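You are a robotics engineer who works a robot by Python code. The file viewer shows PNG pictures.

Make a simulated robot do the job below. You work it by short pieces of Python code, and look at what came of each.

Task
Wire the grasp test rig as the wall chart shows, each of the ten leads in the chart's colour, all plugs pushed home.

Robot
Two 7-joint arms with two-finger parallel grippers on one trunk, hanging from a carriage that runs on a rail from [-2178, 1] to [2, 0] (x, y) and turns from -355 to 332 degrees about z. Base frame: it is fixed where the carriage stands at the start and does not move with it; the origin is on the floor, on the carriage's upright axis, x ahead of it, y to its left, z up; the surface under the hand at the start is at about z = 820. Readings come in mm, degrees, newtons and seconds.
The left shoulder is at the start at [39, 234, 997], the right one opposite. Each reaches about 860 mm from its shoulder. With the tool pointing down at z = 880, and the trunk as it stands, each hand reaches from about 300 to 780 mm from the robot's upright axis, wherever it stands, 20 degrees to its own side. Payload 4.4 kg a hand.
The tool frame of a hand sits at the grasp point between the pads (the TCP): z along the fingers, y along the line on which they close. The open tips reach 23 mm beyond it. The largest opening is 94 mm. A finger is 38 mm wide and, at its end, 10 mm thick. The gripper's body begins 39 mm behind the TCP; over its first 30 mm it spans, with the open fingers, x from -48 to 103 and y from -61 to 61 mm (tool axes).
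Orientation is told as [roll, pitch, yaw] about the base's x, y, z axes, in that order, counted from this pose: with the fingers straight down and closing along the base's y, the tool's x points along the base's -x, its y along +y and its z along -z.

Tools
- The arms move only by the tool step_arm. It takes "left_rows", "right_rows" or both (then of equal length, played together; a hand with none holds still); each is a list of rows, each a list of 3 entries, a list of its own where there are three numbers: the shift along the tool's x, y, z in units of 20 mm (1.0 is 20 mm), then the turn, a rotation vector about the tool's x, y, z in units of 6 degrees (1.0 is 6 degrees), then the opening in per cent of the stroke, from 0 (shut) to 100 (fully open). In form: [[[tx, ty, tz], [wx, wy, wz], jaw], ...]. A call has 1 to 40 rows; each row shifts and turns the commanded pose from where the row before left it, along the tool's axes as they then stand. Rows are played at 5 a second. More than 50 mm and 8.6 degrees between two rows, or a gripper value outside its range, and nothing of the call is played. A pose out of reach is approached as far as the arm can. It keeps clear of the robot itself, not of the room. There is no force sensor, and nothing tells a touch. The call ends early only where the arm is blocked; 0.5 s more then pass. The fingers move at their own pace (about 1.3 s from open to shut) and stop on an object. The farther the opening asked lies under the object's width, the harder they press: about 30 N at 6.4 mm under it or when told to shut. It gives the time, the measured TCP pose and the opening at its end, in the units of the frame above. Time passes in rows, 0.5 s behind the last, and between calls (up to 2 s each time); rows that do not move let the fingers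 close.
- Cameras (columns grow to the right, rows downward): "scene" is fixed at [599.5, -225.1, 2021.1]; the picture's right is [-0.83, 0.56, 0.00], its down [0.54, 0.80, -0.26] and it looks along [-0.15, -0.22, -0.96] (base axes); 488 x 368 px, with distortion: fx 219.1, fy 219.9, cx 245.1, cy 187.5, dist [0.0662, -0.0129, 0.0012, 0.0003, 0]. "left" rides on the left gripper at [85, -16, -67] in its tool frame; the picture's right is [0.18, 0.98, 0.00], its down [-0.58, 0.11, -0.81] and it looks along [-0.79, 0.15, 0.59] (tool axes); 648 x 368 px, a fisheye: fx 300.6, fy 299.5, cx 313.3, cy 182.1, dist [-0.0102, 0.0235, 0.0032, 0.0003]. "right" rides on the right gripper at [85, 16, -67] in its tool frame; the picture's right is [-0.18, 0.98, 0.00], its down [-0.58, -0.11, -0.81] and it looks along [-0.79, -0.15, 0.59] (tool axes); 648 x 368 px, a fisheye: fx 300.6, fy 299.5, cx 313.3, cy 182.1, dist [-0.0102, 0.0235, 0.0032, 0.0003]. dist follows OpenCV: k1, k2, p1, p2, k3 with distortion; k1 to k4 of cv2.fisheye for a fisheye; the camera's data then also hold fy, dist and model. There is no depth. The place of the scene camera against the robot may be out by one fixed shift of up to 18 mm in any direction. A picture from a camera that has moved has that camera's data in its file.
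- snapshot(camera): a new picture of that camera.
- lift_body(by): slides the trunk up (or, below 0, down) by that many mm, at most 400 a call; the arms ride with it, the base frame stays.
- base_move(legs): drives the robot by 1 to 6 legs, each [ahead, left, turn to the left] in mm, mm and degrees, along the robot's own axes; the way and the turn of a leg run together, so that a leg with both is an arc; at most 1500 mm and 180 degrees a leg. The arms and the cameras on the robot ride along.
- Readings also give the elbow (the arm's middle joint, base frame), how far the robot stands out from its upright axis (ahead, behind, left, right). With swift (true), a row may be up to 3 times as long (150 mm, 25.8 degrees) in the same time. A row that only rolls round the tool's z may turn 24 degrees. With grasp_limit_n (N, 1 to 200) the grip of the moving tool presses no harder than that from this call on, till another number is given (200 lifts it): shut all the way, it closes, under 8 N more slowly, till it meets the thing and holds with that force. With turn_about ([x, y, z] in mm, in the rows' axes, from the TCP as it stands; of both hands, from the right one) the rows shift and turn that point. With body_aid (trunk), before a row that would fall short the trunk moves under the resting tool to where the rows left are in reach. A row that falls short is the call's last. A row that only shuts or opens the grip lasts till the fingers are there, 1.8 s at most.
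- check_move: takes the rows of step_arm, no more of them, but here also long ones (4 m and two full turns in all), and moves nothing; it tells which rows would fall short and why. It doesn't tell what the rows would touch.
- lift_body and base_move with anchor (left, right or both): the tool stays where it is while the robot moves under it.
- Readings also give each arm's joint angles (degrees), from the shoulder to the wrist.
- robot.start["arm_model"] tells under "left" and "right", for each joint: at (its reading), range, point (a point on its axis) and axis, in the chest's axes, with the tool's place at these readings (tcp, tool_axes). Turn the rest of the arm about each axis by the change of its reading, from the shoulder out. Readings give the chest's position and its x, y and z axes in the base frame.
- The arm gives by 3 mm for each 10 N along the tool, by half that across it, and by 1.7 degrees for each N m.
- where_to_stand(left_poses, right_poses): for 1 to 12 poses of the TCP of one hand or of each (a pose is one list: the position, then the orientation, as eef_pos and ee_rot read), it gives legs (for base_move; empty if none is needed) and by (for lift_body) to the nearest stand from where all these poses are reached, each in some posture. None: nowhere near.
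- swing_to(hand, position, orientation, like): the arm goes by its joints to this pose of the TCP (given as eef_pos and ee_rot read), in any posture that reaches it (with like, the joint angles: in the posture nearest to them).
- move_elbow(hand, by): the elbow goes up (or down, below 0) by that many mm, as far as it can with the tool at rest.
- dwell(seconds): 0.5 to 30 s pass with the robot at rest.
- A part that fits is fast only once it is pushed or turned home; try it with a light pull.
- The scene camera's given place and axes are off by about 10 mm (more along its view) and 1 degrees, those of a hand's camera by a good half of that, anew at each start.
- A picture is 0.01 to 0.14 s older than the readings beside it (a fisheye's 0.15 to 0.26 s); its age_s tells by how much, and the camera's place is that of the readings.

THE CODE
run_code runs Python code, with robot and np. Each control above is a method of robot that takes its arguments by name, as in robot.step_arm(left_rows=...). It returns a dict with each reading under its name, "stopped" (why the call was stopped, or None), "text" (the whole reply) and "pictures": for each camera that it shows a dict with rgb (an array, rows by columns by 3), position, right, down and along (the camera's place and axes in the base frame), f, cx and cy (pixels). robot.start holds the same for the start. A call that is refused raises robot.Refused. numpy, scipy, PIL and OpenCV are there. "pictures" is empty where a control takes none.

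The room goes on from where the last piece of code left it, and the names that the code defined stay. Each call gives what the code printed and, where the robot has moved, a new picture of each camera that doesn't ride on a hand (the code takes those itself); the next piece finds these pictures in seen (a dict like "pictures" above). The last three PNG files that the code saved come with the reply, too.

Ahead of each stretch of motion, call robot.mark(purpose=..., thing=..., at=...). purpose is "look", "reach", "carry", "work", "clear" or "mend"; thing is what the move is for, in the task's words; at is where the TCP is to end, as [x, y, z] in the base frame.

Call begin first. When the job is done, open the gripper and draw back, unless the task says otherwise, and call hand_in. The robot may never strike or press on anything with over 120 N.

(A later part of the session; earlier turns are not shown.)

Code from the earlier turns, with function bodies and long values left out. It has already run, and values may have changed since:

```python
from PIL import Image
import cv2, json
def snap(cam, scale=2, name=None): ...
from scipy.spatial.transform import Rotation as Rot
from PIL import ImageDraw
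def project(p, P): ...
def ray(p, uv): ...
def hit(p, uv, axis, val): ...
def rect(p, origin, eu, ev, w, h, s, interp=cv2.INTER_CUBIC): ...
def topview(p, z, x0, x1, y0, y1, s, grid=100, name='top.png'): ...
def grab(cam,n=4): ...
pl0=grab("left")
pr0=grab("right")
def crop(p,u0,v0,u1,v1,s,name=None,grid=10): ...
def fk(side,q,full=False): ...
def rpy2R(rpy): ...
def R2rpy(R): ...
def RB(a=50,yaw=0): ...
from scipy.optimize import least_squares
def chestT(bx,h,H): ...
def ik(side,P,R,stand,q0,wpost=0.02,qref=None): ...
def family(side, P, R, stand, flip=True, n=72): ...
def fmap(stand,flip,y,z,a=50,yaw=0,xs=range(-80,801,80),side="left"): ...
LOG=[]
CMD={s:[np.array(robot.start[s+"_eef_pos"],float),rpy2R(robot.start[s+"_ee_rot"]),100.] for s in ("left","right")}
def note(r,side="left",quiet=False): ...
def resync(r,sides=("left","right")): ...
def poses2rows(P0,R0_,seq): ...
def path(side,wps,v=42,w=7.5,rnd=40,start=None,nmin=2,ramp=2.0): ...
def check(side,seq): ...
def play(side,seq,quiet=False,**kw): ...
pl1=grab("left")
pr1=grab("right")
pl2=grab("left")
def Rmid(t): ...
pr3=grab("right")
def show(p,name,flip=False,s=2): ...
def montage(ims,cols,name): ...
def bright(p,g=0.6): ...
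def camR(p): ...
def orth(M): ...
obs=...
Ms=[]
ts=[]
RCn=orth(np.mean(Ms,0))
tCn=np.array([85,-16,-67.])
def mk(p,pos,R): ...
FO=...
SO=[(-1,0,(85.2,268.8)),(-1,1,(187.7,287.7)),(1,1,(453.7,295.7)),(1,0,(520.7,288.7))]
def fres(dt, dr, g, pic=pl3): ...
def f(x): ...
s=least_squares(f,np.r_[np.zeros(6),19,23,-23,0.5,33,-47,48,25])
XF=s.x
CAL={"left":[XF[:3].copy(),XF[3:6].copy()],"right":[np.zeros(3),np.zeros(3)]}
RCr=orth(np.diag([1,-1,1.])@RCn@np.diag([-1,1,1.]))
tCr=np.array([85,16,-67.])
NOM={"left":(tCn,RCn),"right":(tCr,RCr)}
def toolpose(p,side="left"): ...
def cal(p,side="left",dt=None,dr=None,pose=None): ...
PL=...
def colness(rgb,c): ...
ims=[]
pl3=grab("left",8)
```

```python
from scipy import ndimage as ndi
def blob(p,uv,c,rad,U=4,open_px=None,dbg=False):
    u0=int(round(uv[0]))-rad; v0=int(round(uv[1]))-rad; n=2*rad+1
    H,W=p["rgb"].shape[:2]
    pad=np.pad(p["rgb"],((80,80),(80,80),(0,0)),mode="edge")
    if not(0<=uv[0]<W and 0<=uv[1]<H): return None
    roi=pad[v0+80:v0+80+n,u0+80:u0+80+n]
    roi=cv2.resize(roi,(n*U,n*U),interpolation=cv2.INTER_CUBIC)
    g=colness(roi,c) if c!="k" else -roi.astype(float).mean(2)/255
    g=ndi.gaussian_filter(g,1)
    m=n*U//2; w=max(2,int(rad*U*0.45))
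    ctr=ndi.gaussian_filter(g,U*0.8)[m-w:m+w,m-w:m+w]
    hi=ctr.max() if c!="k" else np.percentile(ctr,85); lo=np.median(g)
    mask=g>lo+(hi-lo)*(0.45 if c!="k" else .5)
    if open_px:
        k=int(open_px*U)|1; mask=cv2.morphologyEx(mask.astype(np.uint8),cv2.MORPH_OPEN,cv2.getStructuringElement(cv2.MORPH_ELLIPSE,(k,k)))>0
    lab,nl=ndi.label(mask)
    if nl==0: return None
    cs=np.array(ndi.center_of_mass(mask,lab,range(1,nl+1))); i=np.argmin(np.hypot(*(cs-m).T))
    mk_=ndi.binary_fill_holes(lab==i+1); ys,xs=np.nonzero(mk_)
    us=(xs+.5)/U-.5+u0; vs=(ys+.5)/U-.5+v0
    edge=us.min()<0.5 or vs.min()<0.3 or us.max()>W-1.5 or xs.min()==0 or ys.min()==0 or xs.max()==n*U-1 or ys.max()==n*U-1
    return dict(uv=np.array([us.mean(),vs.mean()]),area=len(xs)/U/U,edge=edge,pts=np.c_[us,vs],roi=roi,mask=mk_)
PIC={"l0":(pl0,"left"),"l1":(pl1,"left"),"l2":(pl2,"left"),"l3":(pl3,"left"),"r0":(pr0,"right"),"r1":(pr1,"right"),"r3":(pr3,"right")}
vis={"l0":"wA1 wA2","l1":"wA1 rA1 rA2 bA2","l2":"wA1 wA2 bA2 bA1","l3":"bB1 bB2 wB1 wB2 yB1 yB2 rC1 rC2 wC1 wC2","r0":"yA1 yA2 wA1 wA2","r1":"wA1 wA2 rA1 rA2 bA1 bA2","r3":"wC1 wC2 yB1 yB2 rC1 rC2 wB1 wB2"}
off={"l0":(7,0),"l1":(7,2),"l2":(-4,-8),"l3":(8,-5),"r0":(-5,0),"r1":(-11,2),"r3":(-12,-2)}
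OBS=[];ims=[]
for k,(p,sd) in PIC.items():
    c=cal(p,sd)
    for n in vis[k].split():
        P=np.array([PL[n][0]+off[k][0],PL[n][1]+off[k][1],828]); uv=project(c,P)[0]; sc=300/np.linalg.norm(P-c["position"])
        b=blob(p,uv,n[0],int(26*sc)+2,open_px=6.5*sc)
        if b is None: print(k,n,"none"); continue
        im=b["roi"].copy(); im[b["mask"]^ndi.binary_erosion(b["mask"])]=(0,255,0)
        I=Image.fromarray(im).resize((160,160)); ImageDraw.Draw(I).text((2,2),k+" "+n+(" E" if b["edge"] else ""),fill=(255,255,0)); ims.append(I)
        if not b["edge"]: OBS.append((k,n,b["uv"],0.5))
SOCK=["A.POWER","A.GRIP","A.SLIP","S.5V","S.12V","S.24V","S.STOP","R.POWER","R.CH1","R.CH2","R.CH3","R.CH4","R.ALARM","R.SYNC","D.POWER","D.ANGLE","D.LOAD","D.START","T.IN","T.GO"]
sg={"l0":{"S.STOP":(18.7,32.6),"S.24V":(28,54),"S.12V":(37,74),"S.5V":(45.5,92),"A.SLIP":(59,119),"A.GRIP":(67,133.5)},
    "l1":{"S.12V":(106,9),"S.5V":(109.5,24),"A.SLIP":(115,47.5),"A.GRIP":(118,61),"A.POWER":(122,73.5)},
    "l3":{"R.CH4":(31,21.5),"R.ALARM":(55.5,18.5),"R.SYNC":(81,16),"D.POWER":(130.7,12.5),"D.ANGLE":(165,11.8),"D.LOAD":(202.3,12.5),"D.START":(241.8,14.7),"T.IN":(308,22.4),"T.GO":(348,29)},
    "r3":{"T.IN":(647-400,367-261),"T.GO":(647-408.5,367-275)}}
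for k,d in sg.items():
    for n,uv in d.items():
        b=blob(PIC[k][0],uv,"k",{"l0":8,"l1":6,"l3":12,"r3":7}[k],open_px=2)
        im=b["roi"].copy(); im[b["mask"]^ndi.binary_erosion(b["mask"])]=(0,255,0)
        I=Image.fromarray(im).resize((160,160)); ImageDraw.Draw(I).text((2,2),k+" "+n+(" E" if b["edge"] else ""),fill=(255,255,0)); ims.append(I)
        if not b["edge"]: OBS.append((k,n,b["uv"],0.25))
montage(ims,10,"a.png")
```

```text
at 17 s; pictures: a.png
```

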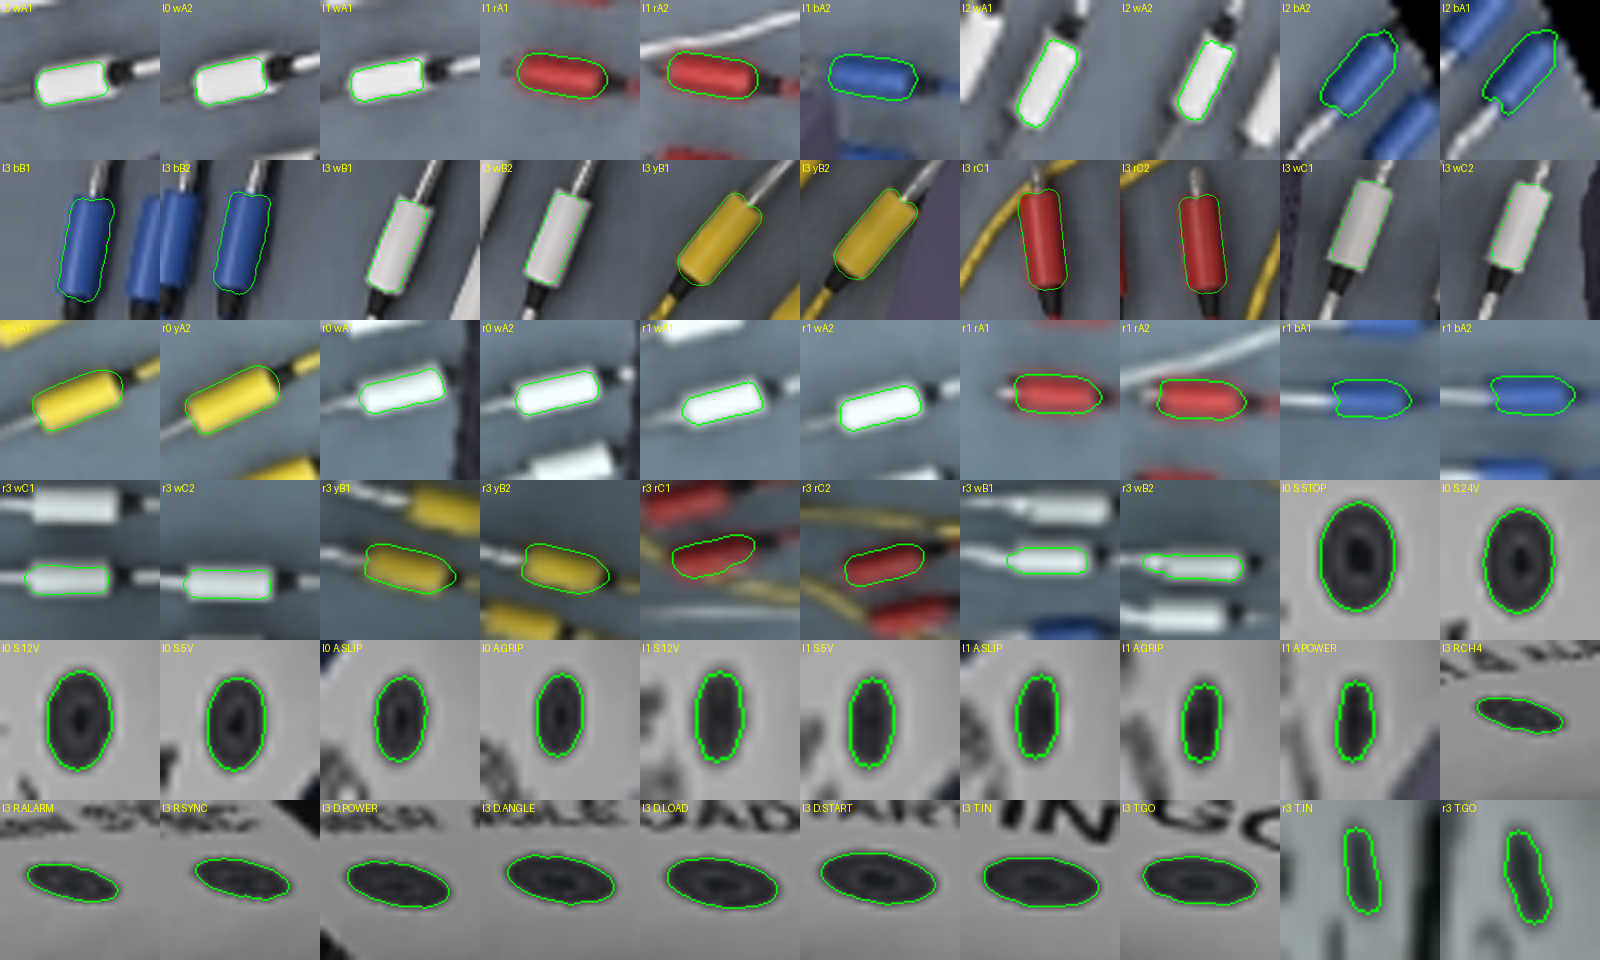

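```python
BOX=[0]*3+[1]*4+[2]*7+[3]*4+[4]*2
def sockpos(sp,n):
    i=SOCK.index(n); s=sp[1]*i+sp[2]*BOX[i]
    return np.array([sp[0]-s, sp[3]+sp[4]*1e-3*(sp[0]-s-360), sp[5]])
def BA(verbose=True):
    keys=list(PIC); pn=sorted({o[1] for o in OBS if o[1] not in SOCK})
    base={k:toolpose(*PIC[k]) for k in keys}
    x0=np.r_[CAL["left"][0],CAL["left"][1],CAL["right"][0],CAL["right"][1],XF[6:],800,40,24,-500,0,865,828,np.zeros(6*len(keys)),np.array([PL[n] for n in pn],float).ravel()]
    def unpack(x):
        cams={}
        for i,k in enumerate(keys):
            p,sd=PIC[k]; e=x[27+6*i:33+6*i]; P,R=base[k]; o=0 if sd=="left" else 6
            cams[k]=cal(p,sd,x[o:o+3],x[o+3:o+6],(P+e[:3],Rot.from_rotvec(np.radians(e[3:])).as_matrix()@R))
        return cams,x[20:26],x[26],dict(zip(pn,x[27+6*len(keys):].reshape(-1,2)))
    def f(x):
        cams,sp,zp,pp=unpack(x); out=[]
        for k,n,uv,sg_ in OBS:
            P=sockpos(sp,n) if n in SOCK else np.r_[pp[n],zp]
            out+=list((project(cams[k],P)[0]-uv)/sg_)
        e=x[27:27+6*len(keys)].reshape(-1,6)
        return np.r_[out,fres(x[:3],x[3:6],x[12:20]),x[:3]/10,x[3:6]/.7,x[6:9]/10,x[9:12]/.7,(e[:,:3]/.4).ravel(),(e[:,3:]/.07).ravel()]
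    s=least_squares(f,x0,loss="soft_l1",f_scale=2); x=s.x; sd=np.sqrt(np.diag(np.linalg.inv(s.jac.T@s.jac)))
    if verbose:
        for nm,a,b in (("left",0,6),("right",6,12),("finger",12,20),("sock",20,26),("zplug",26,27)): print(nm,x[a:b].round(2),"+-",sd[a:b].round(2))
        res=s.fun[:2*len(OBS)].reshape(-1,2); print("rms",np.sqrt((res**2).mean()).round(2),[(o[0],o[1],r.round(1).tolist()) for o,r in zip(OBS,res) if np.abs(r).max()>2.5])
        print("pose",dict(zip(keys,x[27:27+6*len(keys)].reshape(-1,6).round(2).tolist())))
    return x,unpack(x)
x,(cams,SP,ZP,pp)=BA(); print({k:v.round(1).tolist() for k,v in pp.items()})
```

```text
left [-15.55   5.02   7.08  -0.26   0.03   0.43] +- [0.27 0.13 0.73 0.08 0.07 0.04]
right [-1.93 -1.5  -3.65 -0.54 -0.19  0.23] +- [1.97 2.78 2.33 0.21 0.23 0.23]
finger [ 18.42  22.42 -29.08   0.87  26.46 -49.35  39.12  21.46] +- [0.12 0.65 0.69 0.11 0.36 0.71 0.34 0.19]
sock [ 800.4    39.84   25.1  -500.8     1.91  871.09] +- [1.53 0.11 0.33 0.71 1.35 1.14]
zplug [830.18] +- [1.19]
rms 0.39 []
pose {'l0': [-0.3, -0.14, 0.22, -0.09, 0.01, -0.06], 'l1': [0.06, 0.05, -0.02, 0.02, -0.02, 0.02], 'l2': [0.13, 0.14, 0.16, 0.05, -0.16, 0.07], 'l3': [0.08, -0.05, -0.38, 0.01, -0.01, 0.01], 'r0': [0.05, -0.03, 0.04, -0.0, -0.02, -0.01], 'r1': [-0.01, -0.14, -0.03, -0.05, 0.01, -0.03], 'r3': [-0.04, 0.17, -0.01, 0.04, 0.0, 0.04]}
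{'bA1': [799.4, -359.2], 'bA2': [760.4, -353.5], 'bB1': [358.5, -405.3], 'bB2': [325.5, -404.8], 'rA1': [690.7, -303.3], 'rA2': [651.3, -297.9], 'rC1': [195.3, -314.9], 'rC2': [156.2, -321.7], 'wA1': [661.8, -408.7], 'wA2': [622.7, -415.7], 'wB1': [258.4, -399.7], 'wB2': [220.7, -386.9], 'wC1': [-9.1, -383.2], 'wC2': [-47.8, -373.2], 'yA1': [519.7, -402.7], 'yA2': [483.1, -418.8], 'yB1': [127.7, -400.3], 'yB2': [95.7, -377.5]}
at 17 s; pictures: none, as the robot has not moved
```

```python
CAL["left"]=[x[:3].copy(),x[3:6].copy()]; CAL["right"]=[x[6:9].copy(),x[9:12].copy()]; XF[6:]=x[12:20]
P,R=toolpose(pl3); ims=[]
for yy in (20,55):
    # plane y_tool=yy (side towards the right camera); axes: forward(-y world), down
    o=P+R[:,1]*yy+np.array([0,160,60])
    I=Image.fromarray(rect(bright(cal(pr3,"right")),o,[0,-1,0],[0,0,-1],220,110,4)); D=ImageDraw.Draw(I,"RGBA")
    def dp(pt):
        w=P+R@np.array([pt[0],yy,pt[1]])-o; return (-w[1]*4,-w[2]*4)
    D.line([dp(q) for q in [(-18.4,-29),(-18.4,22.5),(18.4,22.5),(18.4,-29)]],fill=(0,255,0,200))
    D.line([dp(q) for q in [(-48,-69),(-48,-39),(103,-39)]],fill=(255,0,0,200))
    for g in range(0,110,10): D.line([(0,g*4),(12,g*4)],fill=(255,255,0)); D.text((14,g*4),str(60-g),fill=(255,255,0))
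    ims.append(I)
montage(ims,1,"a.png")
```

```text
at 17 s; pictures: a.png
```

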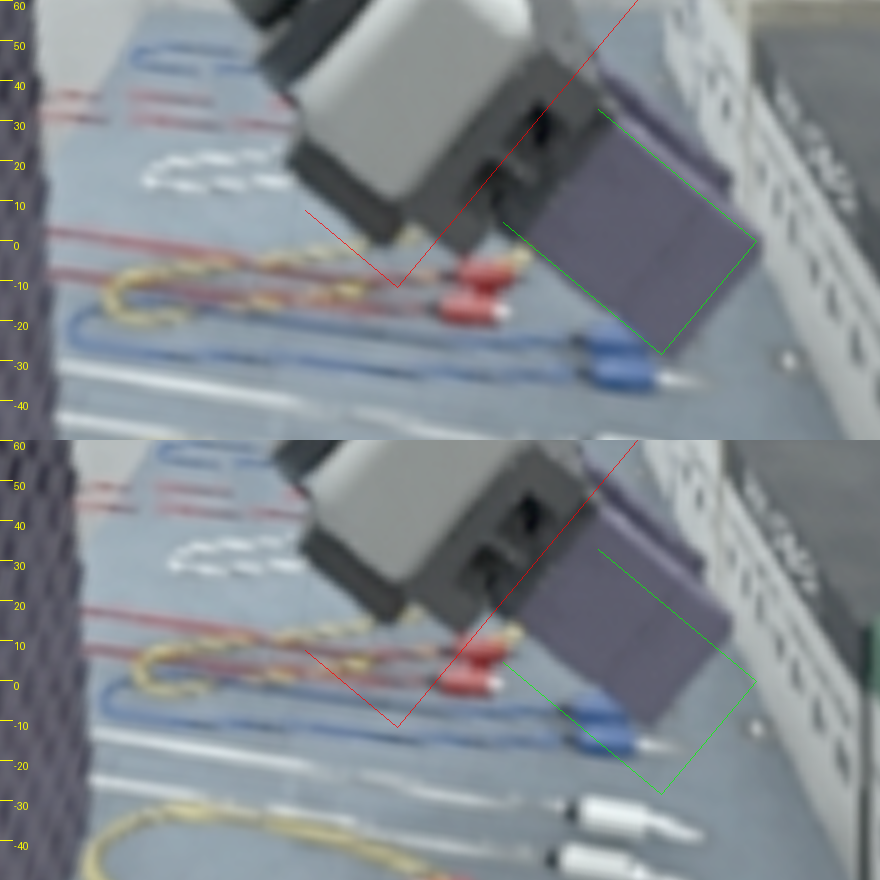

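```python
from scipy.spatial import ConvexHull
G=dict(rb=6.7,Lb=30.,rp=2.8,Lp=28.,Lr=9.)
TILT=57.
def axis_of(yaw,pitch=0):
    y=np.radians(yaw);p=np.radians(pitch)
    return np.array([np.sin(y)*np.cos(p),-np.cos(y)*np.cos(p),np.sin(p)])
def cyl_contour(c,C,ax,r,s0,s1,n=12):
    """3D silhouette points and outward 3D directions of a cylinder: sides and ends"""
    v=C-c["position"]; vp=v-ax*(v@ax); d=np.linalg.norm(vp); e=vp/d; l=np.cross(ax,e)
    sa=r/d; ca=np.sqrt(1-sa*sa); pts=[];kind=[]
    for sgn in (-1,1):
        nrm=sgn*l*ca-e*sa
        for s in np.linspace(s0+2,s1-2,n): pts.append((C+ax*s+nrm*r,nrm,ax)); kind.append("s")
    for s,sg_,kd in ((s0,-1,"r"),(s1,1,"f")):
        facing=((C+ax*s-c["position"])@ax)*sg_<0   # end face visible
        for a in np.radians([-60,-50,-40,40,50,60]):
            rad=np.sin(a)*l+np.cos(a)*e*(1 if facing else -1)
            pts.append((C+ax*s+rad*r,ax*sg_,np.cross(ax,rad))); kind.append(kd)
    return pts,kind
def finger_mask(p,gap,side="left",grow=1.2):
    c=mk(p,tCn+CAL[side][0],RCn@Rot.from_rotvec(np.radians(CAL[side][1])).as_matrix())
    M=np.zeros((368*2,648*2),np.uint8)
    for s in (-1,1):
        pts=[(xx,s*(gap/2+t),zz) for xx in (-18.6,18.6) for zz,ts in ((22.6,(0,10.5)),(2,(0,16)),(-45,(0,20))) for t in ts]
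        q=project(c,pts)*2+.5; cv2.fillConvexPoly(M,q[ConvexHull(q).vertices].round().astype(np.int32),1)
    e=project(c,[(27,yy,-35.5) for yy in np.linspace(-50,50,21)])*2
    cv2.fillPoly(M,[np.r_[e,[[e[-1,0]+60,800],[e[0,0]-60,800]]].round().astype(np.int32)],1)
    M=ndi.binary_dilation(M,iterations=int(grow*2))
    return M[::2,::2]
def samp(img,q):
    return np.stack([ndi.map_coordinates(img[...,k].astype(float),[q[...,1],q[...,0]],order=3,mode="nearest") for k in range(3)],-1)
def edges(p,c,C,ax,mask,rng,rb,Lb):
    pts,kind=cyl_contour(c,C,ax,rb,-Lb/2,Lb/2)
    P=np.array([a[0] for a in pts]); Nn=np.array([a[1] for a in pts]); Tt=np.array([a[2] for a in pts])
    q=project(c,P); t=project(c,P+Tt*.3)-q; t/=np.linalg.norm(t,axis=1,keepdims=True)+1e-9
    n=np.c_[-t[:,1],t[:,0]]; n*=np.sign(((project(c,P+Nn*.3)-q)*n).sum(1))[:,None]
    ds=np.arange(-rng-1,rng+1.01,.25)
    S=sum(samp(p["rgb"],q[:,None]+n[:,None]*ds[None,:,None]+t[:,None]*o) for o in (-.7,0,.7))/3
    Y=S@np.array([.3,.59,.11]); Cc=S-Y[...,None]
    g=np.sqrt(np.gradient(Y,axis=1)**2*3+(np.gradient(Cc,axis=1)**2).sum(2)); g=ndi.gaussian_filter1d(g,1.5,axis=1)
    g[:,:4]=0;g[:,-4:]=0
    i=g.argmax(1); ii=np.arange(len(i)); a,b,d=g[ii,i-1],g[ii,i],g[ii,i+1]
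    o=ds[i]+.25*np.clip(.5*(a-d)/(a-2*b+d-1e-9),-1,1); E=q+n*o[:,None]
    ok=(b>2)&(i>4)&(i<len(ds)-5)&(E[:,0]>1)&(E[:,0]<646)&(E[:,1]>1)&(E[:,1]<366)
    if mask is not None: ok&=~mask[np.clip(q[:,1].round().astype(int),0,367),np.clip(q[:,0].round().astype(int),0,647)]
    return E,n,ok,np.array(kind)
def overlay(p,c,C,ax,col,E=None,ok=None,S=7,rad=None,Lb=None,rb=None):
    Lb=Lb or G["Lb"]; rb=rb or G["rb"]; Lp=G["Lr"] if col=="r" else G["Lp"]
    m=project(c,C+ax*8)[0]; rad=rad or int(45*300/np.linalg.norm(C-c["position"]))
    u0,v0=int(m[0])-rad,int(m[1])-rad
    I=Image.fromarray(p["rgb"]).crop((u0,v0,u0+2*rad,v0+2*rad)); S=800/(2*rad); I=I.resize((800,800),Image.BICUBIC); D=ImageDraw.Draw(I,"RGBA")
    tr=lambda q:[tuple(a) for a in (np.atleast_2d(q)-[u0,v0]+.5)*S]
    l=np.cross(ax,[0,0,1.]); l/=np.linalg.norm(l); w=np.cross(l,ax); an=np.linspace(0,2*np.pi,40)[:,None]
    for r_,s0,s1 in ((rb,-Lb/2,Lb/2),(G["rp"],Lb/2,Lb/2+Lp)):
        q=project(c,np.r_[C+ax*s0+r_*(np.cos(an)*l+np.sin(an)*w),C+ax*s1+r_*(np.cos(an)*l+np.sin(an)*w)])
        h=q[ConvexHull(q).vertices]; D.line(tr(np.r_[h,h[:1]]),fill=(0,255,0,150))
    if E is not None:
        for e,o in zip(tr(E),ok):
            if o: D.ellipse([e[0]-1.5,e[1]-1.5,e[0]+1.5,e[1]+1.5],fill=(255,0,255))
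    return I
def fitplug(p,xy,yaw,col,gap=None,z=None,side="left",free=False,rngs=(5,3,2,1.5),verbose=True):
    c=cal(p,side); z=ZP if z is None else z; mask=finger_mask(p,gap) if gap is not None else None
    x=np.array([xy[0],xy[1],yaw,G["rb"],G["Lb"]],float)
    for rng in rngs:
        E,n,ok,kind=edges(p,c,np.r_[x[:2],z],axis_of(x[2]),mask,rng,x[3],x[4])
        def f(y):
            pts,_=cyl_contour(c,np.r_[y[:2],z],axis_of(y[2]),y[3],-y[4]/2,y[4]/2)
            r=((project(c,[a[0] for a in pts])-E)*n).sum(1)[ok]/.3
            return np.r_[r,(y[3]-G["rb"])/(3 if free and rng<4 else .15),(y[4]-G["Lb"])/(5 if free and rng<4 else .3),(y[:3]-x[:3])/20]
        s=least_squares(f,x,loss="cauchy",f_scale=1.5); x=s.x
    if verbose: print("plug",col,x.round(2),"n",[int((ok&(kind==k)).sum()) for k in "sfr"],"med res px",(np.median(np.abs(s.fun[:-5]))*.3).round(2))
    return x,overlay(p,c,np.r_[x[:2],z],axis_of(x[2]),col,E,ok,Lb=x[4],rb=x[3])
ims=[];FP={}
for n,yw in (("wC2",-12),("wC1",-12),("yB1",-35),("rC2",8)):
    FP[n],I=fitplug(pl3,pp[n],yw,n[0],30,free=True); ims.append(I.resize((600,600)))
montage(ims,2,"a.png")
```

```text
plug w [ -47.53 -372.55  -14.72    6.66   29.54] n [24, 6, 6] med res px 0.09
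plug w [  -8.8  -382.39  -14.74    6.79   29.48] n [24, 6, 6] med res px 0.09
plug y [ 127.69 -401.22  -35.25    6.68   29.05] n [24, 6, 6] med res px 0.06
plug r [ 156.5  -322.07   10.46    6.59   30.  ] n [23, 6, 0] med res px 0.1
at 17 s; pictures: a.png
```

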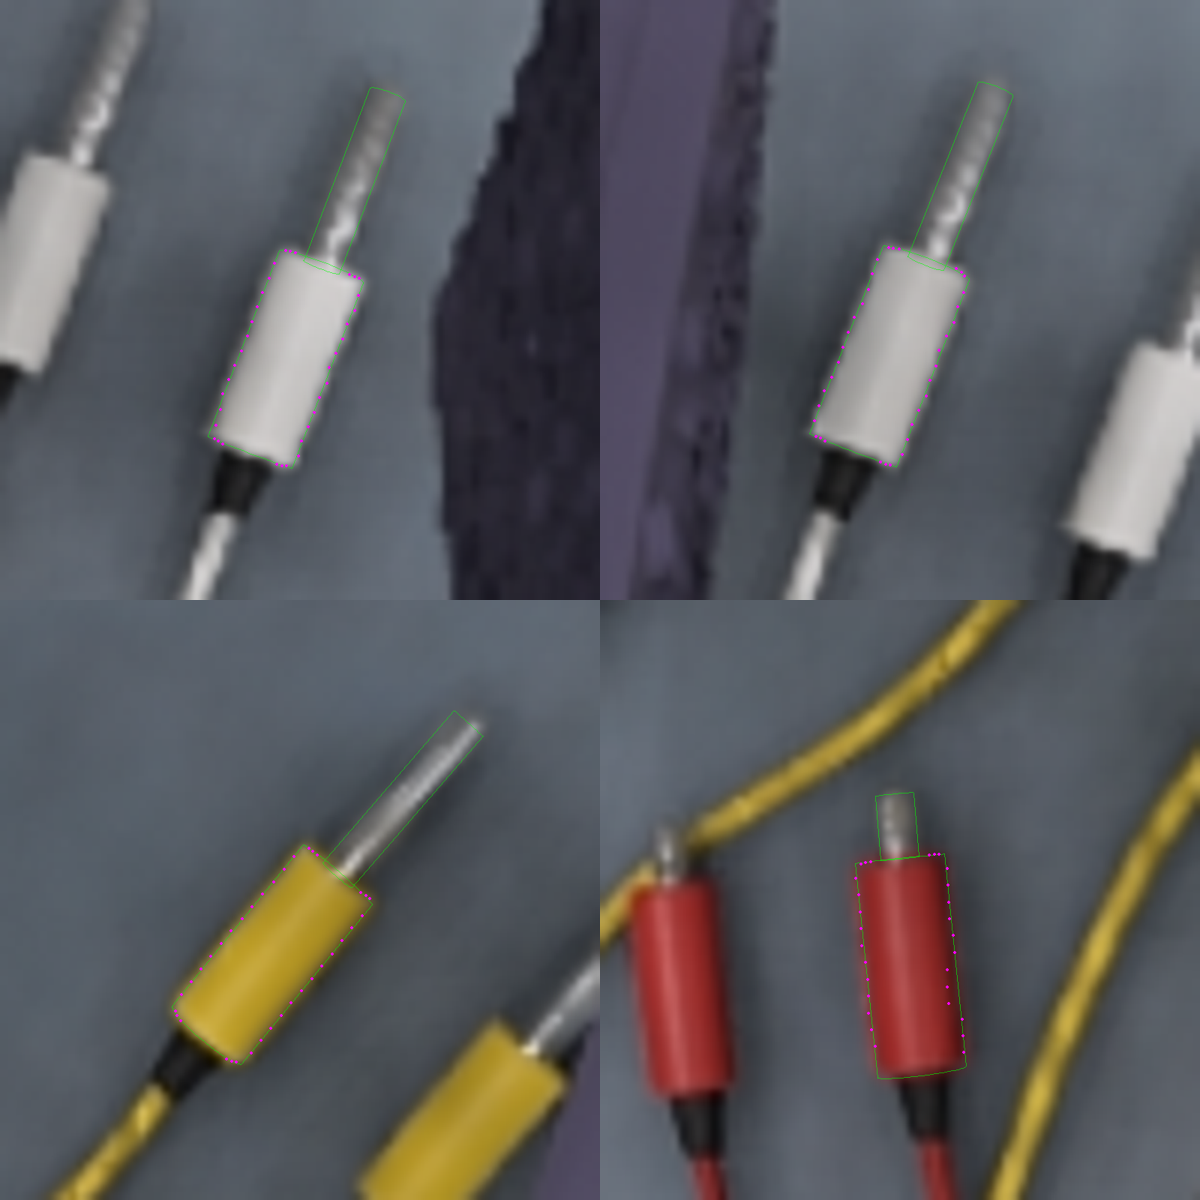

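```python
UP=np.array([0,0,1.])
GF,GU=16.4,22.0     # plug centre: ahead of and below the TCP
def grasp_pose(x,up=0,back=0,z=None):
    f=axis_of(x[2]); return np.array([x[0],x[1],ZP if z is None else z])-f*(GF+back)+UP*(GU+up), RB(TILT,x[2])
def sync(p,side="left",w=1.0):
    P,R=toolpose(p,side); d=P-CMD[side][0]; dr=Rot.from_matrix(R@CMD[side][1].T).as_rotvec()
    print("cam-cmd",d.round(2),np.degrees(dr).round(2))
    CMD[side][0]=CMD[side][0]+w*d; CMD[side][1]=Rot.from_rotvec(dr*w).as_matrix()@CMD[side][1]
sync(pl3)
Pg,Rg=grasp_pose(FP["wC2"],40)
seq=path("left",[(Pg,Rg,30)],v=36); print(len(seq),check("left",seq))
robot.mark(purpose="reach",thing="white lead, first plug",at=[float(v) for v in grasp_pose(FP["wC2"])[0]])
r=play("left",seq)
pl4=grab("left"); pr4=grab("right"); sync(pl4,w=0)
show(pl4,"left.png"); show(pr4,"right.png",True)
ims=[]
for n in ("wC2",):
    xx,I=fitplug(pl4,FP[n][:2],FP[n][2],n[0],r["left_finger_gap"],free=True); ims.append(I)
montage(ims,1,"a.png")
```

```text
cam-cmd [0.76 0.56 1.86] [-0.14  0.18 -0.04]
7 every row is in reach
t=18.7 stopped=None pos=[ -43.4 -355.8  889.5] rot=[-0.8, 57.1, 74.8] gap=28.5 | meas-cmd [-0.   0.9 -2.7] [-0.2 -0.4  0.2] | q=[81.2, -4.1, -137.4, 119.5, 10.4, -95.5, -44.1] elbow=[182.0, -406.0, 1171.4] chest=[-1.4, 1.1, 1252.8]
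cam-cmd [ 0.05  1.64 -0.67] [-0.02 -0.36  0.03]
plug w [ -49.02 -369.78  -14.71    6.86   29.05] n [24, 6, 6] med res px 0.13
at 19 s; pictures: scene, left.png, right.png, a.png
```

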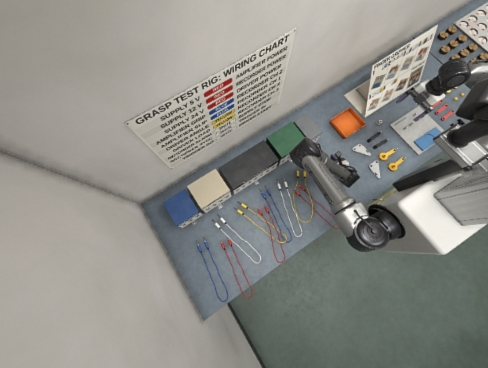

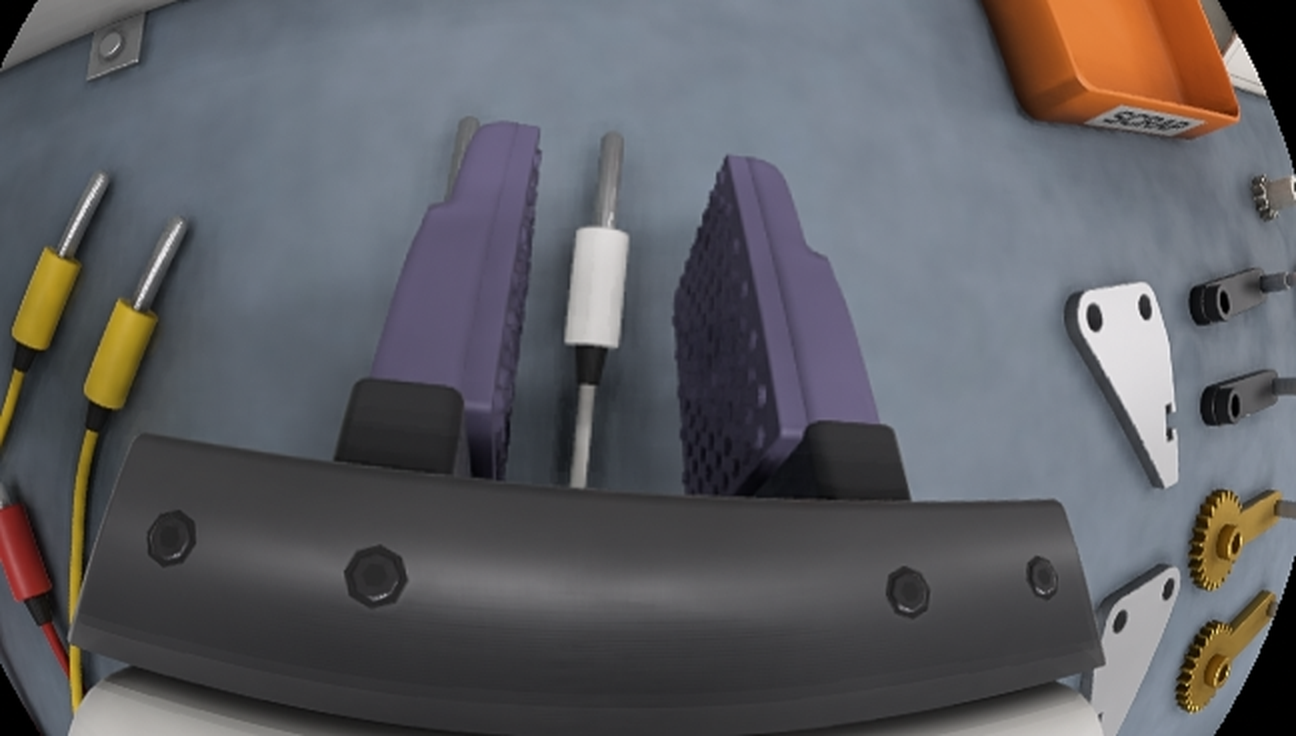

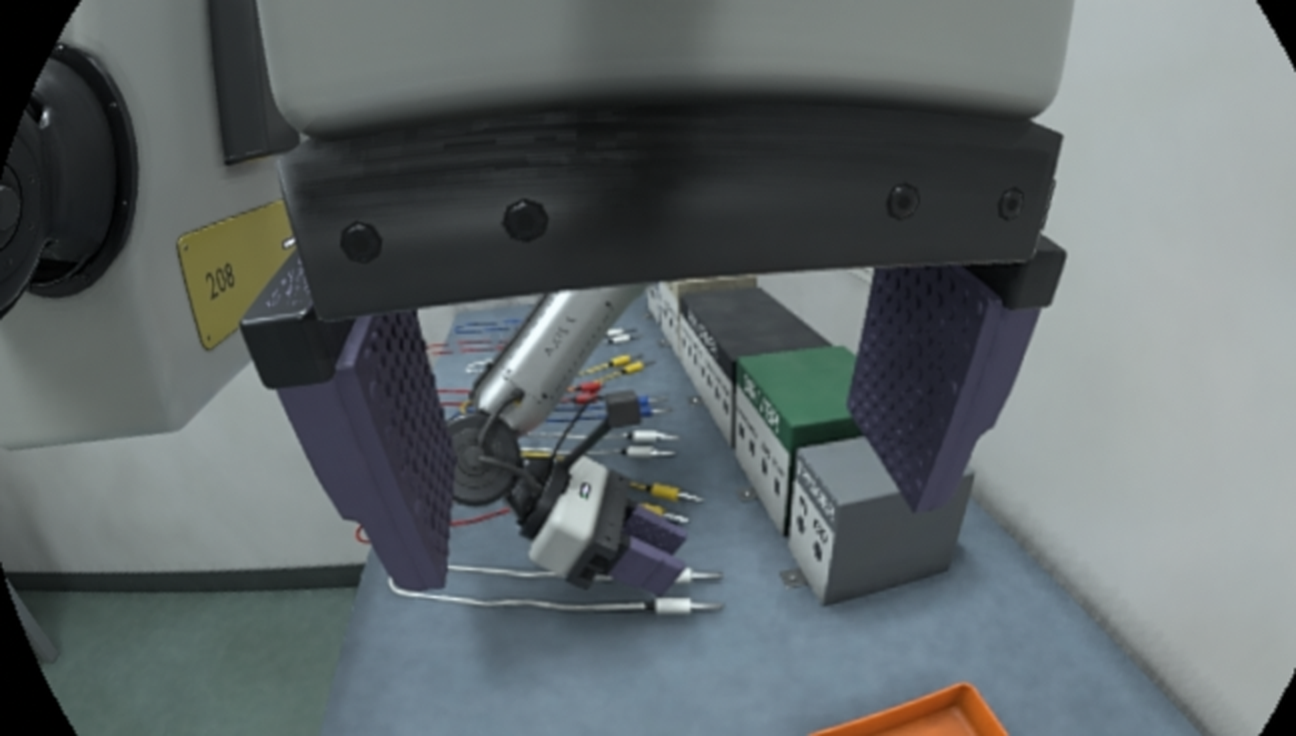

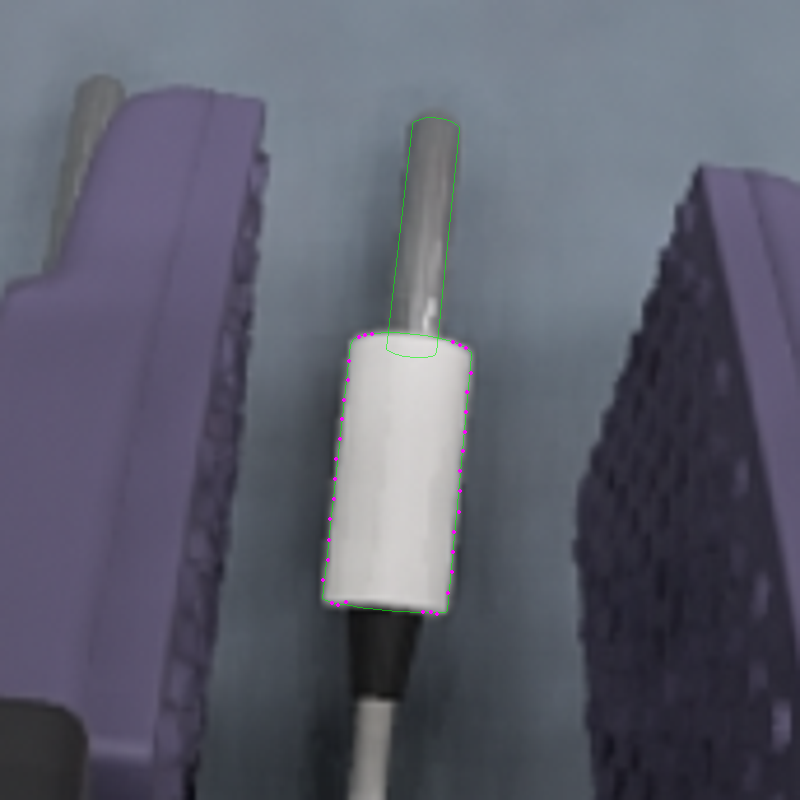

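```python
YAW={"bA1":-5,"bA2":-5,"rA1":-3,"rA2":-3,"wA1":10,"wA2":10,"yA1":20,"yA2":23,"rB1":2,"rB2":-3,"bB1":-4,"bB2":-6,"wB1":-18,"wB2":-17,"rC1":10,"rC2":10,"yB1":-35,"yB2":-35,"wC1":-15,"wC2":-15}
G["Lb"]=29.5; G["rb"]=6.8
def addobs(k,names,gap,sig=0.25,guess=None):
    global OBS
    p,sd=PIC[k]; c=cal(p,sd); ims=[]
    for n in names.split():
        g=(guess or {}).get(n,pp[n])
        xx,I=fitplug(p,g,YAW[n],n[0],gap,side=sd,verbose=False); ims.append(I.resize((300,300)))
        print(k,n,xx.round(2))
        OBS=[o for o in OBS if not(o[0]==k and o[1]==n)]+[(k,n,project(c,[xx[0],xx[1],ZP])[0],sig)]
    return ims
PIC["l4"]=(pl4,"left")
ims=addobs("l3","wC1 wC2 yB1 yB2 rC2 wB1 wB2",30)+addobs("l4","wC2 yB1 yB2",28.5)+addobs("l0","wA1 wA2",None)
montage(ims,6,"a.png")
x,(cams,SP2,ZP2,pp2)=BA(); print({k:v.round(1).tolist() for k,v in pp2.items()})
```

```text
l3 wC1 [  -8.8  -382.39  -14.74    6.79   29.48]
l3 wC2 [ -47.53 -372.55  -14.75    6.68   29.53]
l3 yB1 [ 127.69 -401.22  -35.22    6.69   29.15]
l3 yB2 [  95.57 -378.24  -35.43    6.79   29.34]
l3 rC2 [ 156.54 -322.32   10.28    6.63   29.5 ]
l3 wB1 [ 257.44 -399.85  -18.51    6.72   28.92]
l3 wB2 [ 220.   -386.85  -18.74    6.62   29.06]
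l4 wC2 [ -49.02 -369.78  -14.7     6.85   29.09]
l4 yB1 [ 125.21 -397.63  -35.49    6.89   27.72]
l4 yB2 [  93.65 -374.74  -35.8     6.86   27.43]
l0 wA1 [ 662.75 -410.76    9.36    6.26   29.5 ]
l0 wA2 [ 622.66 -410.43    9.93    6.61   29.54]
left [-15.47   4.96   7.39  -0.3    0.05   0.46] +- [0.27 0.13 0.69 0.09 0.07 0.04]
right [-1.6   1.41 -4.68 -0.45 -0.43  0.29] +- [1.95 2.93 2.3  0.21 0.24 0.23]
finger [ 18.45  22.7  -28.78   0.89  26.38 -49.02  39.27  21.54] +- [0.12 0.62 0.65 0.11 0.37 0.67 0.34 0.19]
sock [ 801.     39.91   25.16 -500.4     1.39  870.12] +- [1.52 0.11 0.33 0.72 1.35 1.06]
zplug [828.75] +- [0.91]
rms 0.75 [('l0', 'wA1', [4.9, -1.3])]
pose {'l0': [-0.33, -0.08, 0.14, -0.06, 0.03, -0.05], 'l1': [0.03, 0.09, -0.04, 0.04, -0.01, 0.02], 'l2': [0.1, 0.21, 0.13, 0.07, -0.1, 0.1], 'l3': [-0.4, 0.63, -0.3, 0.09, 0.01, 0.01], 'r0': [0.04, -0.05, 0.02, -0.01, -0.01, -0.02], 'r1': [0.07, -0.15, 0.0, -0.05, -0.02, -0.04], 'r3': [-0.1, 0.21, -0.04, 0.05, 0.02, 0.06], 'l4': [0.67, -1.54, 0.07, -0.03, -0.03, -0.06]}
{'bA1': [800.2, -358.9], 'bA2': [761.2, -353.2], 'bB1': [359.0, -404.7], 'bB2': [325.8, -404.2], 'rA1': [691.4, -302.8], 'rA2': [652.0, -297.3], 'rC1': [195.4, -313.9], 'rC2': [156.5, -321.3], 'wA1': [662.6, -409.4], 'wA2': [623.2, -413.3], 'wB1': [257.5, -399.2], 'wB2': [220.0, -386.2], 'wC1': [-9.4, -381.6], 'wC2': [-48.5, -371.7], 'yA1': [520.1, -400.8], 'yA2': [483.4, -416.9], 'yB1': [127.3, -400.2], 'yB2': [95.4, -377.1]}
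at 19 s; pictures: a.png
```

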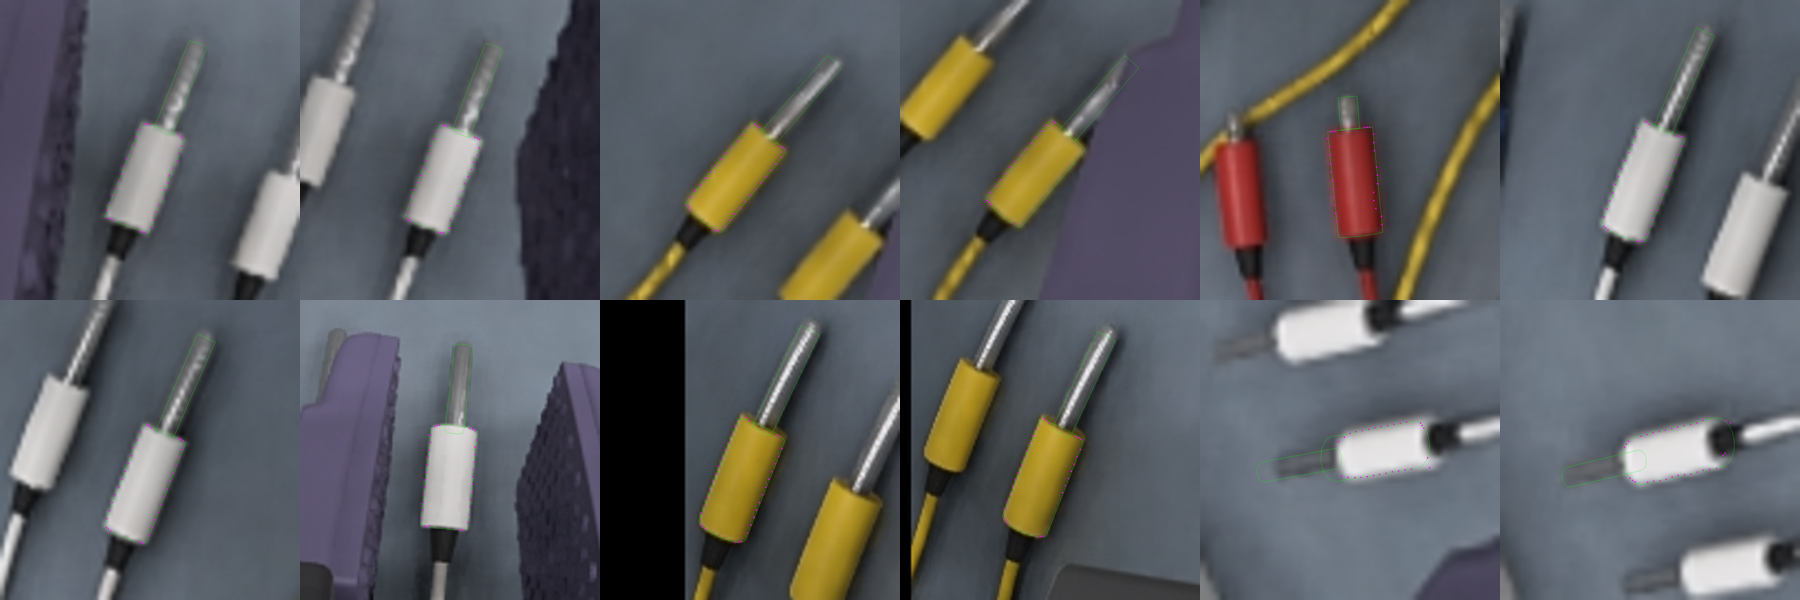

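```python
def setpose(p,P,R,side="left"):
    t,Rn=NOM[side]; return mk(p,P+R@t,R@Rn)
def fuse(p,r,side="left",wc=(0.5,0.25,0.25),wr=(0.2,0.5,0.3),quiet=False):
    Pc,Rc=toolpose(p,side); Pr=np.array(r[side+"_eef_pos"]); Rr=rpy2R(r[side+"_ee_rot"]); Pm,Rm=CMD[side][:2]
    P=wc[0]*Pm+wc[1]*Pc+wc[2]*Pr
    rv=lambda A:Rot.from_matrix(A@Rm.T).as_rotvec()
    R=Rot.from_rotvec(wr[1]*rv(Rc)+wr[2]*rv(Rr)).as_matrix()@Rm
    if not quiet: print("cam-cmd",(Pc-Pm).round(1),np.degrees(rv(Rc)).round(2),"read-cmd",(Pr-Pm).round(1),np.degrees(rv(Rr)).round(2))
    CMD[side][0]=P; CMD[side][1]=R
    return setpose(p,P,R,side)
OBS=[o for o in OBS if not(o[0]=="l0" and o[1][0]=="w")]
for n in ("wA1","wA2"):
    c=cal(pl0); Pn=np.array([pp[n][0],pp[n][1],828]); sc=300/np.linalg.norm(Pn-c["position"])
    OBS.append(("l0",n,blob(pl0,project(c,Pn)[0],"w",int(26*sc)+2,open_px=6.5*sc)["uv"],0.7))
# FK from joints
for L in LOG:
    if L["side"]=="left":
        T,RT=fk("left",L["q"]); C=orth(np.array(L["ca"]).T)
        print("fk",(C@T+[-1.5,1,1251.5]).round(1),"read",L["P"],"cmd",L["cP"].round(1))
P3,R3=toolpose(pl3); print(P3)
CMD["left"][0]=CMD["left"][0]+np.array([-0.2,0.2,-1.0])   # undo half of the earlier one-sided sync
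pl4f=fuse(pl4,r); PIC["l4"]=(pl4f,"left")
PIC["l3"]=(setpose(pl3,(P3*0.35+np.array([-9,-363.2,1050.5])*0.35+np.array([-10,-365,1050.])*0.3),R3),"left")
import inspect
src_sig=0.7
def BA(verbose=True,sig=0.7):
    keys=list(PIC); pn=sorted({o[1] for o in OBS if o[1] not in SOCK})
    base={k:toolpose(*PIC[k]) for k in keys}
    x0=np.r_[CAL["left"][0],CAL["left"][1],CAL["right"][0],CAL["right"][1],XF[6:],800,40,25,-500,0,869,828,np.zeros(6*len(keys)),np.array([PL[n] for n in pn],float).ravel()]
    def unpack(x):
        cams={}
        for i,k in enumerate(keys):
            p,sd=PIC[k]; e=x[27+6*i:33+6*i]; P,R=base[k]; o=0 if sd=="left" else 6
            cams[k]=cal(p,sd,x[o:o+3],x[o+3:o+6],(P+e[:3],Rot.from_rotvec(np.radians(e[3:])).as_matrix()@R))
        return cams,x[20:26],x[26],dict(zip(pn,x[27+6*len(keys):].reshape(-1,2)))
    def f(x):
        cams,sp,zp,pp=unpack(x); out=[]
        for k,n,uv,sg_ in OBS:
            P=sockpos(sp,n) if n in SOCK else np.r_[pp[n],zp]
            out+=list((project(cams[k],P)[0]-uv)/sg_)
        e=x[27:27+6*len(keys)].reshape(-1,6)
        return np.r_[out,fres(x[:3],x[3:6],x[12:20]),x[:3]/10,x[3:6]/.7,x[6:9]/10,x[9:12]/.7,(e[:,:3]/sig).ravel(),(e[:,3:]/.09).ravel(),(x[21]-40)/PITCHSIG]
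    s=least_squares(f,x0,loss="soft_l1",f_scale=2); x=s.x; sd=np.sqrt(np.diag(np.linalg.inv(s.jac.T@s.jac)))
    if verbose:
        for nm,a,b in (("left",0,6),("right",6,12),("finger",12,20),("sock",20,26),("zplug",26,27)): print(nm,x[a:b].round(2),"+-",sd[a:b].round(2))
        res=s.fun[:2*len(OBS)].reshape(-1,2); print("rms",np.sqrt((res**2).mean()).round(2),[(o[0],o[1],r.round(1).tolist()) for o,r in zip(OBS,res) if np.abs(r).max()>2.5])
        print("pose",dict(zip(keys,x[27:27+6*len(keys)].reshape(-1,6).round(2).tolist())))
    return x,unpack(x)
PITCHSIG=0.03
x,(cams,SP2,ZP2,pp2)=BA()
```

```text
fk [  -9.8 -363.3 1051.1] read [  -9.  -363.2 1050.5] cmd [ -10. -365. 1050.]
fk [ -42.8 -355.4  888.5] read [ -43.4 -355.8  889.5] cmd [ -43.4 -356.7  892.2]
[  -9.2410648  -364.44137186 1051.86298323]
cam-cmd [0.3 1.4 0.3] [-0.02 -0.36  0.03] read-cmd [ 0.2  0.7 -1.7] [-0.21 -0.39  0.2 ]
left [-1.553e+01  5.040e+00  7.640e+00 -3.000e-01  1.000e-02  4.600e-01] +- [0.27 0.13 0.7  0.09 0.07 0.05]
right [-1.32 -1.09 -3.54 -0.46 -0.3   0.41] +- [2.05 3.04 2.53 0.23 0.25 0.24]
finger [ 18.43  22.87 -28.56   0.86  26.44 -48.81  39.14  21.47] +- [0.12 0.64 0.67 0.11 0.37 0.69 0.34 0.19]
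sock [ 8.0153e+02  3.9990e+01  2.4950e+01 -5.0099e+02  8.5000e-01  8.6910e+02] +- [1.2  0.03 0.31 0.77 1.48 1.01]
zplug [828.32] +- [1.05]
rms 0.43 []
pose {'l0': [-0.51, 0.04, 0.18, -0.03, 0.01, -0.04], 'l1': [0.1, 0.18, -0.11, 0.04, -0.01, 0.03], 'l2': [0.22, 0.39, 0.28, 0.07, -0.12, 0.1], 'l3': [-0.71, 0.27, -0.36, 0.03, -0.01, 0.01], 'r0': [0.09, -0.1, 0.05, -0.01, -0.01, -0.01], 'r1': [0.12, -0.38, 0.0, -0.07, -0.02, -0.04], 'r3': [-0.18, 0.49, -0.08, 0.07, 0.02, 0.06], 'l4': [0.92, -1.08, 0.03, -0.02, -0.04, -0.09]}
at 19 s; pictures: none, as the robot has not moved
```

```python
np.set_printoptions(suppress=True,linewidth=160)
CAL["left"]=[x[:3].copy(),x[3:6].copy()]; CAL["right"]=[x[6:9].copy(),x[9:12].copy()]; XF[6:]=x[12:20]; SP=SP2; ZP=828.2; pp=pp2
GF,GU=16.5,21.6; G["rb"]=6.95; G["Lb"]=29.5
xx,I=fitplug(pl4f,(-49,-370.5),-14.7,"w",28.5)
Pg,Rg=grasp_pose(xx); print(Pg,CMD["left"][0])
seq=path("left",[(Pg,Rg,30)],v=22,ramp=1.5); seq.append((Pg,Rg,0))
robot.mark(purpose="reach",thing="white lead, first plug",at=[float(v) for v in Pg])
r=play("left",seq)
pl5=grab("left"); pr5=grab("right"); pl5f=fuse(pl5,r)
x5,I=fitplug(pl5f,xx[:2],xx[2],"w",r["left_finger_gap"]); I.save("a.png")
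show(pl5,"left.png"); 
I=crop(pr5,260,20,440,130,7).rotate(180); I.save("right.png")
```

```text
plug w [ -49.44 -371.27  -14.7     6.91   29.27] n [24, 6, 6] med res px 0.13
[ -45.25636818 -355.30733356  849.8       ] [ -43.45543555 -355.9568637   890.84321201]
t=20.6 stopped=None pos=[ -44.5 -355.3  850.5] rot=[0.0, 56.7, 75.4] gap=12.0 | meas-cmd [0.8 0.  0.7] [ 0.3 -0.1  0.1] | q=[70.4, 1.7, -132.9, 113.9, 1.3, -94.2, -53.3] elbow=[215.4, -389.7, 1106.8] chest=[-0.9, 0.8, 1250.8]
cam-cmd [0.4 0.4 0.3] [ 0.37 -0.12  0.09] read-cmd [0.8 0.  0.7] [ 0.29 -0.08  0.1 ]
plug w [ -48.77 -370.48  -14.67    6.95   29.56] n [4, 3, 1] med res px 0.04
at 21 s; pictures: scene, a.png, left.png, right.png
```

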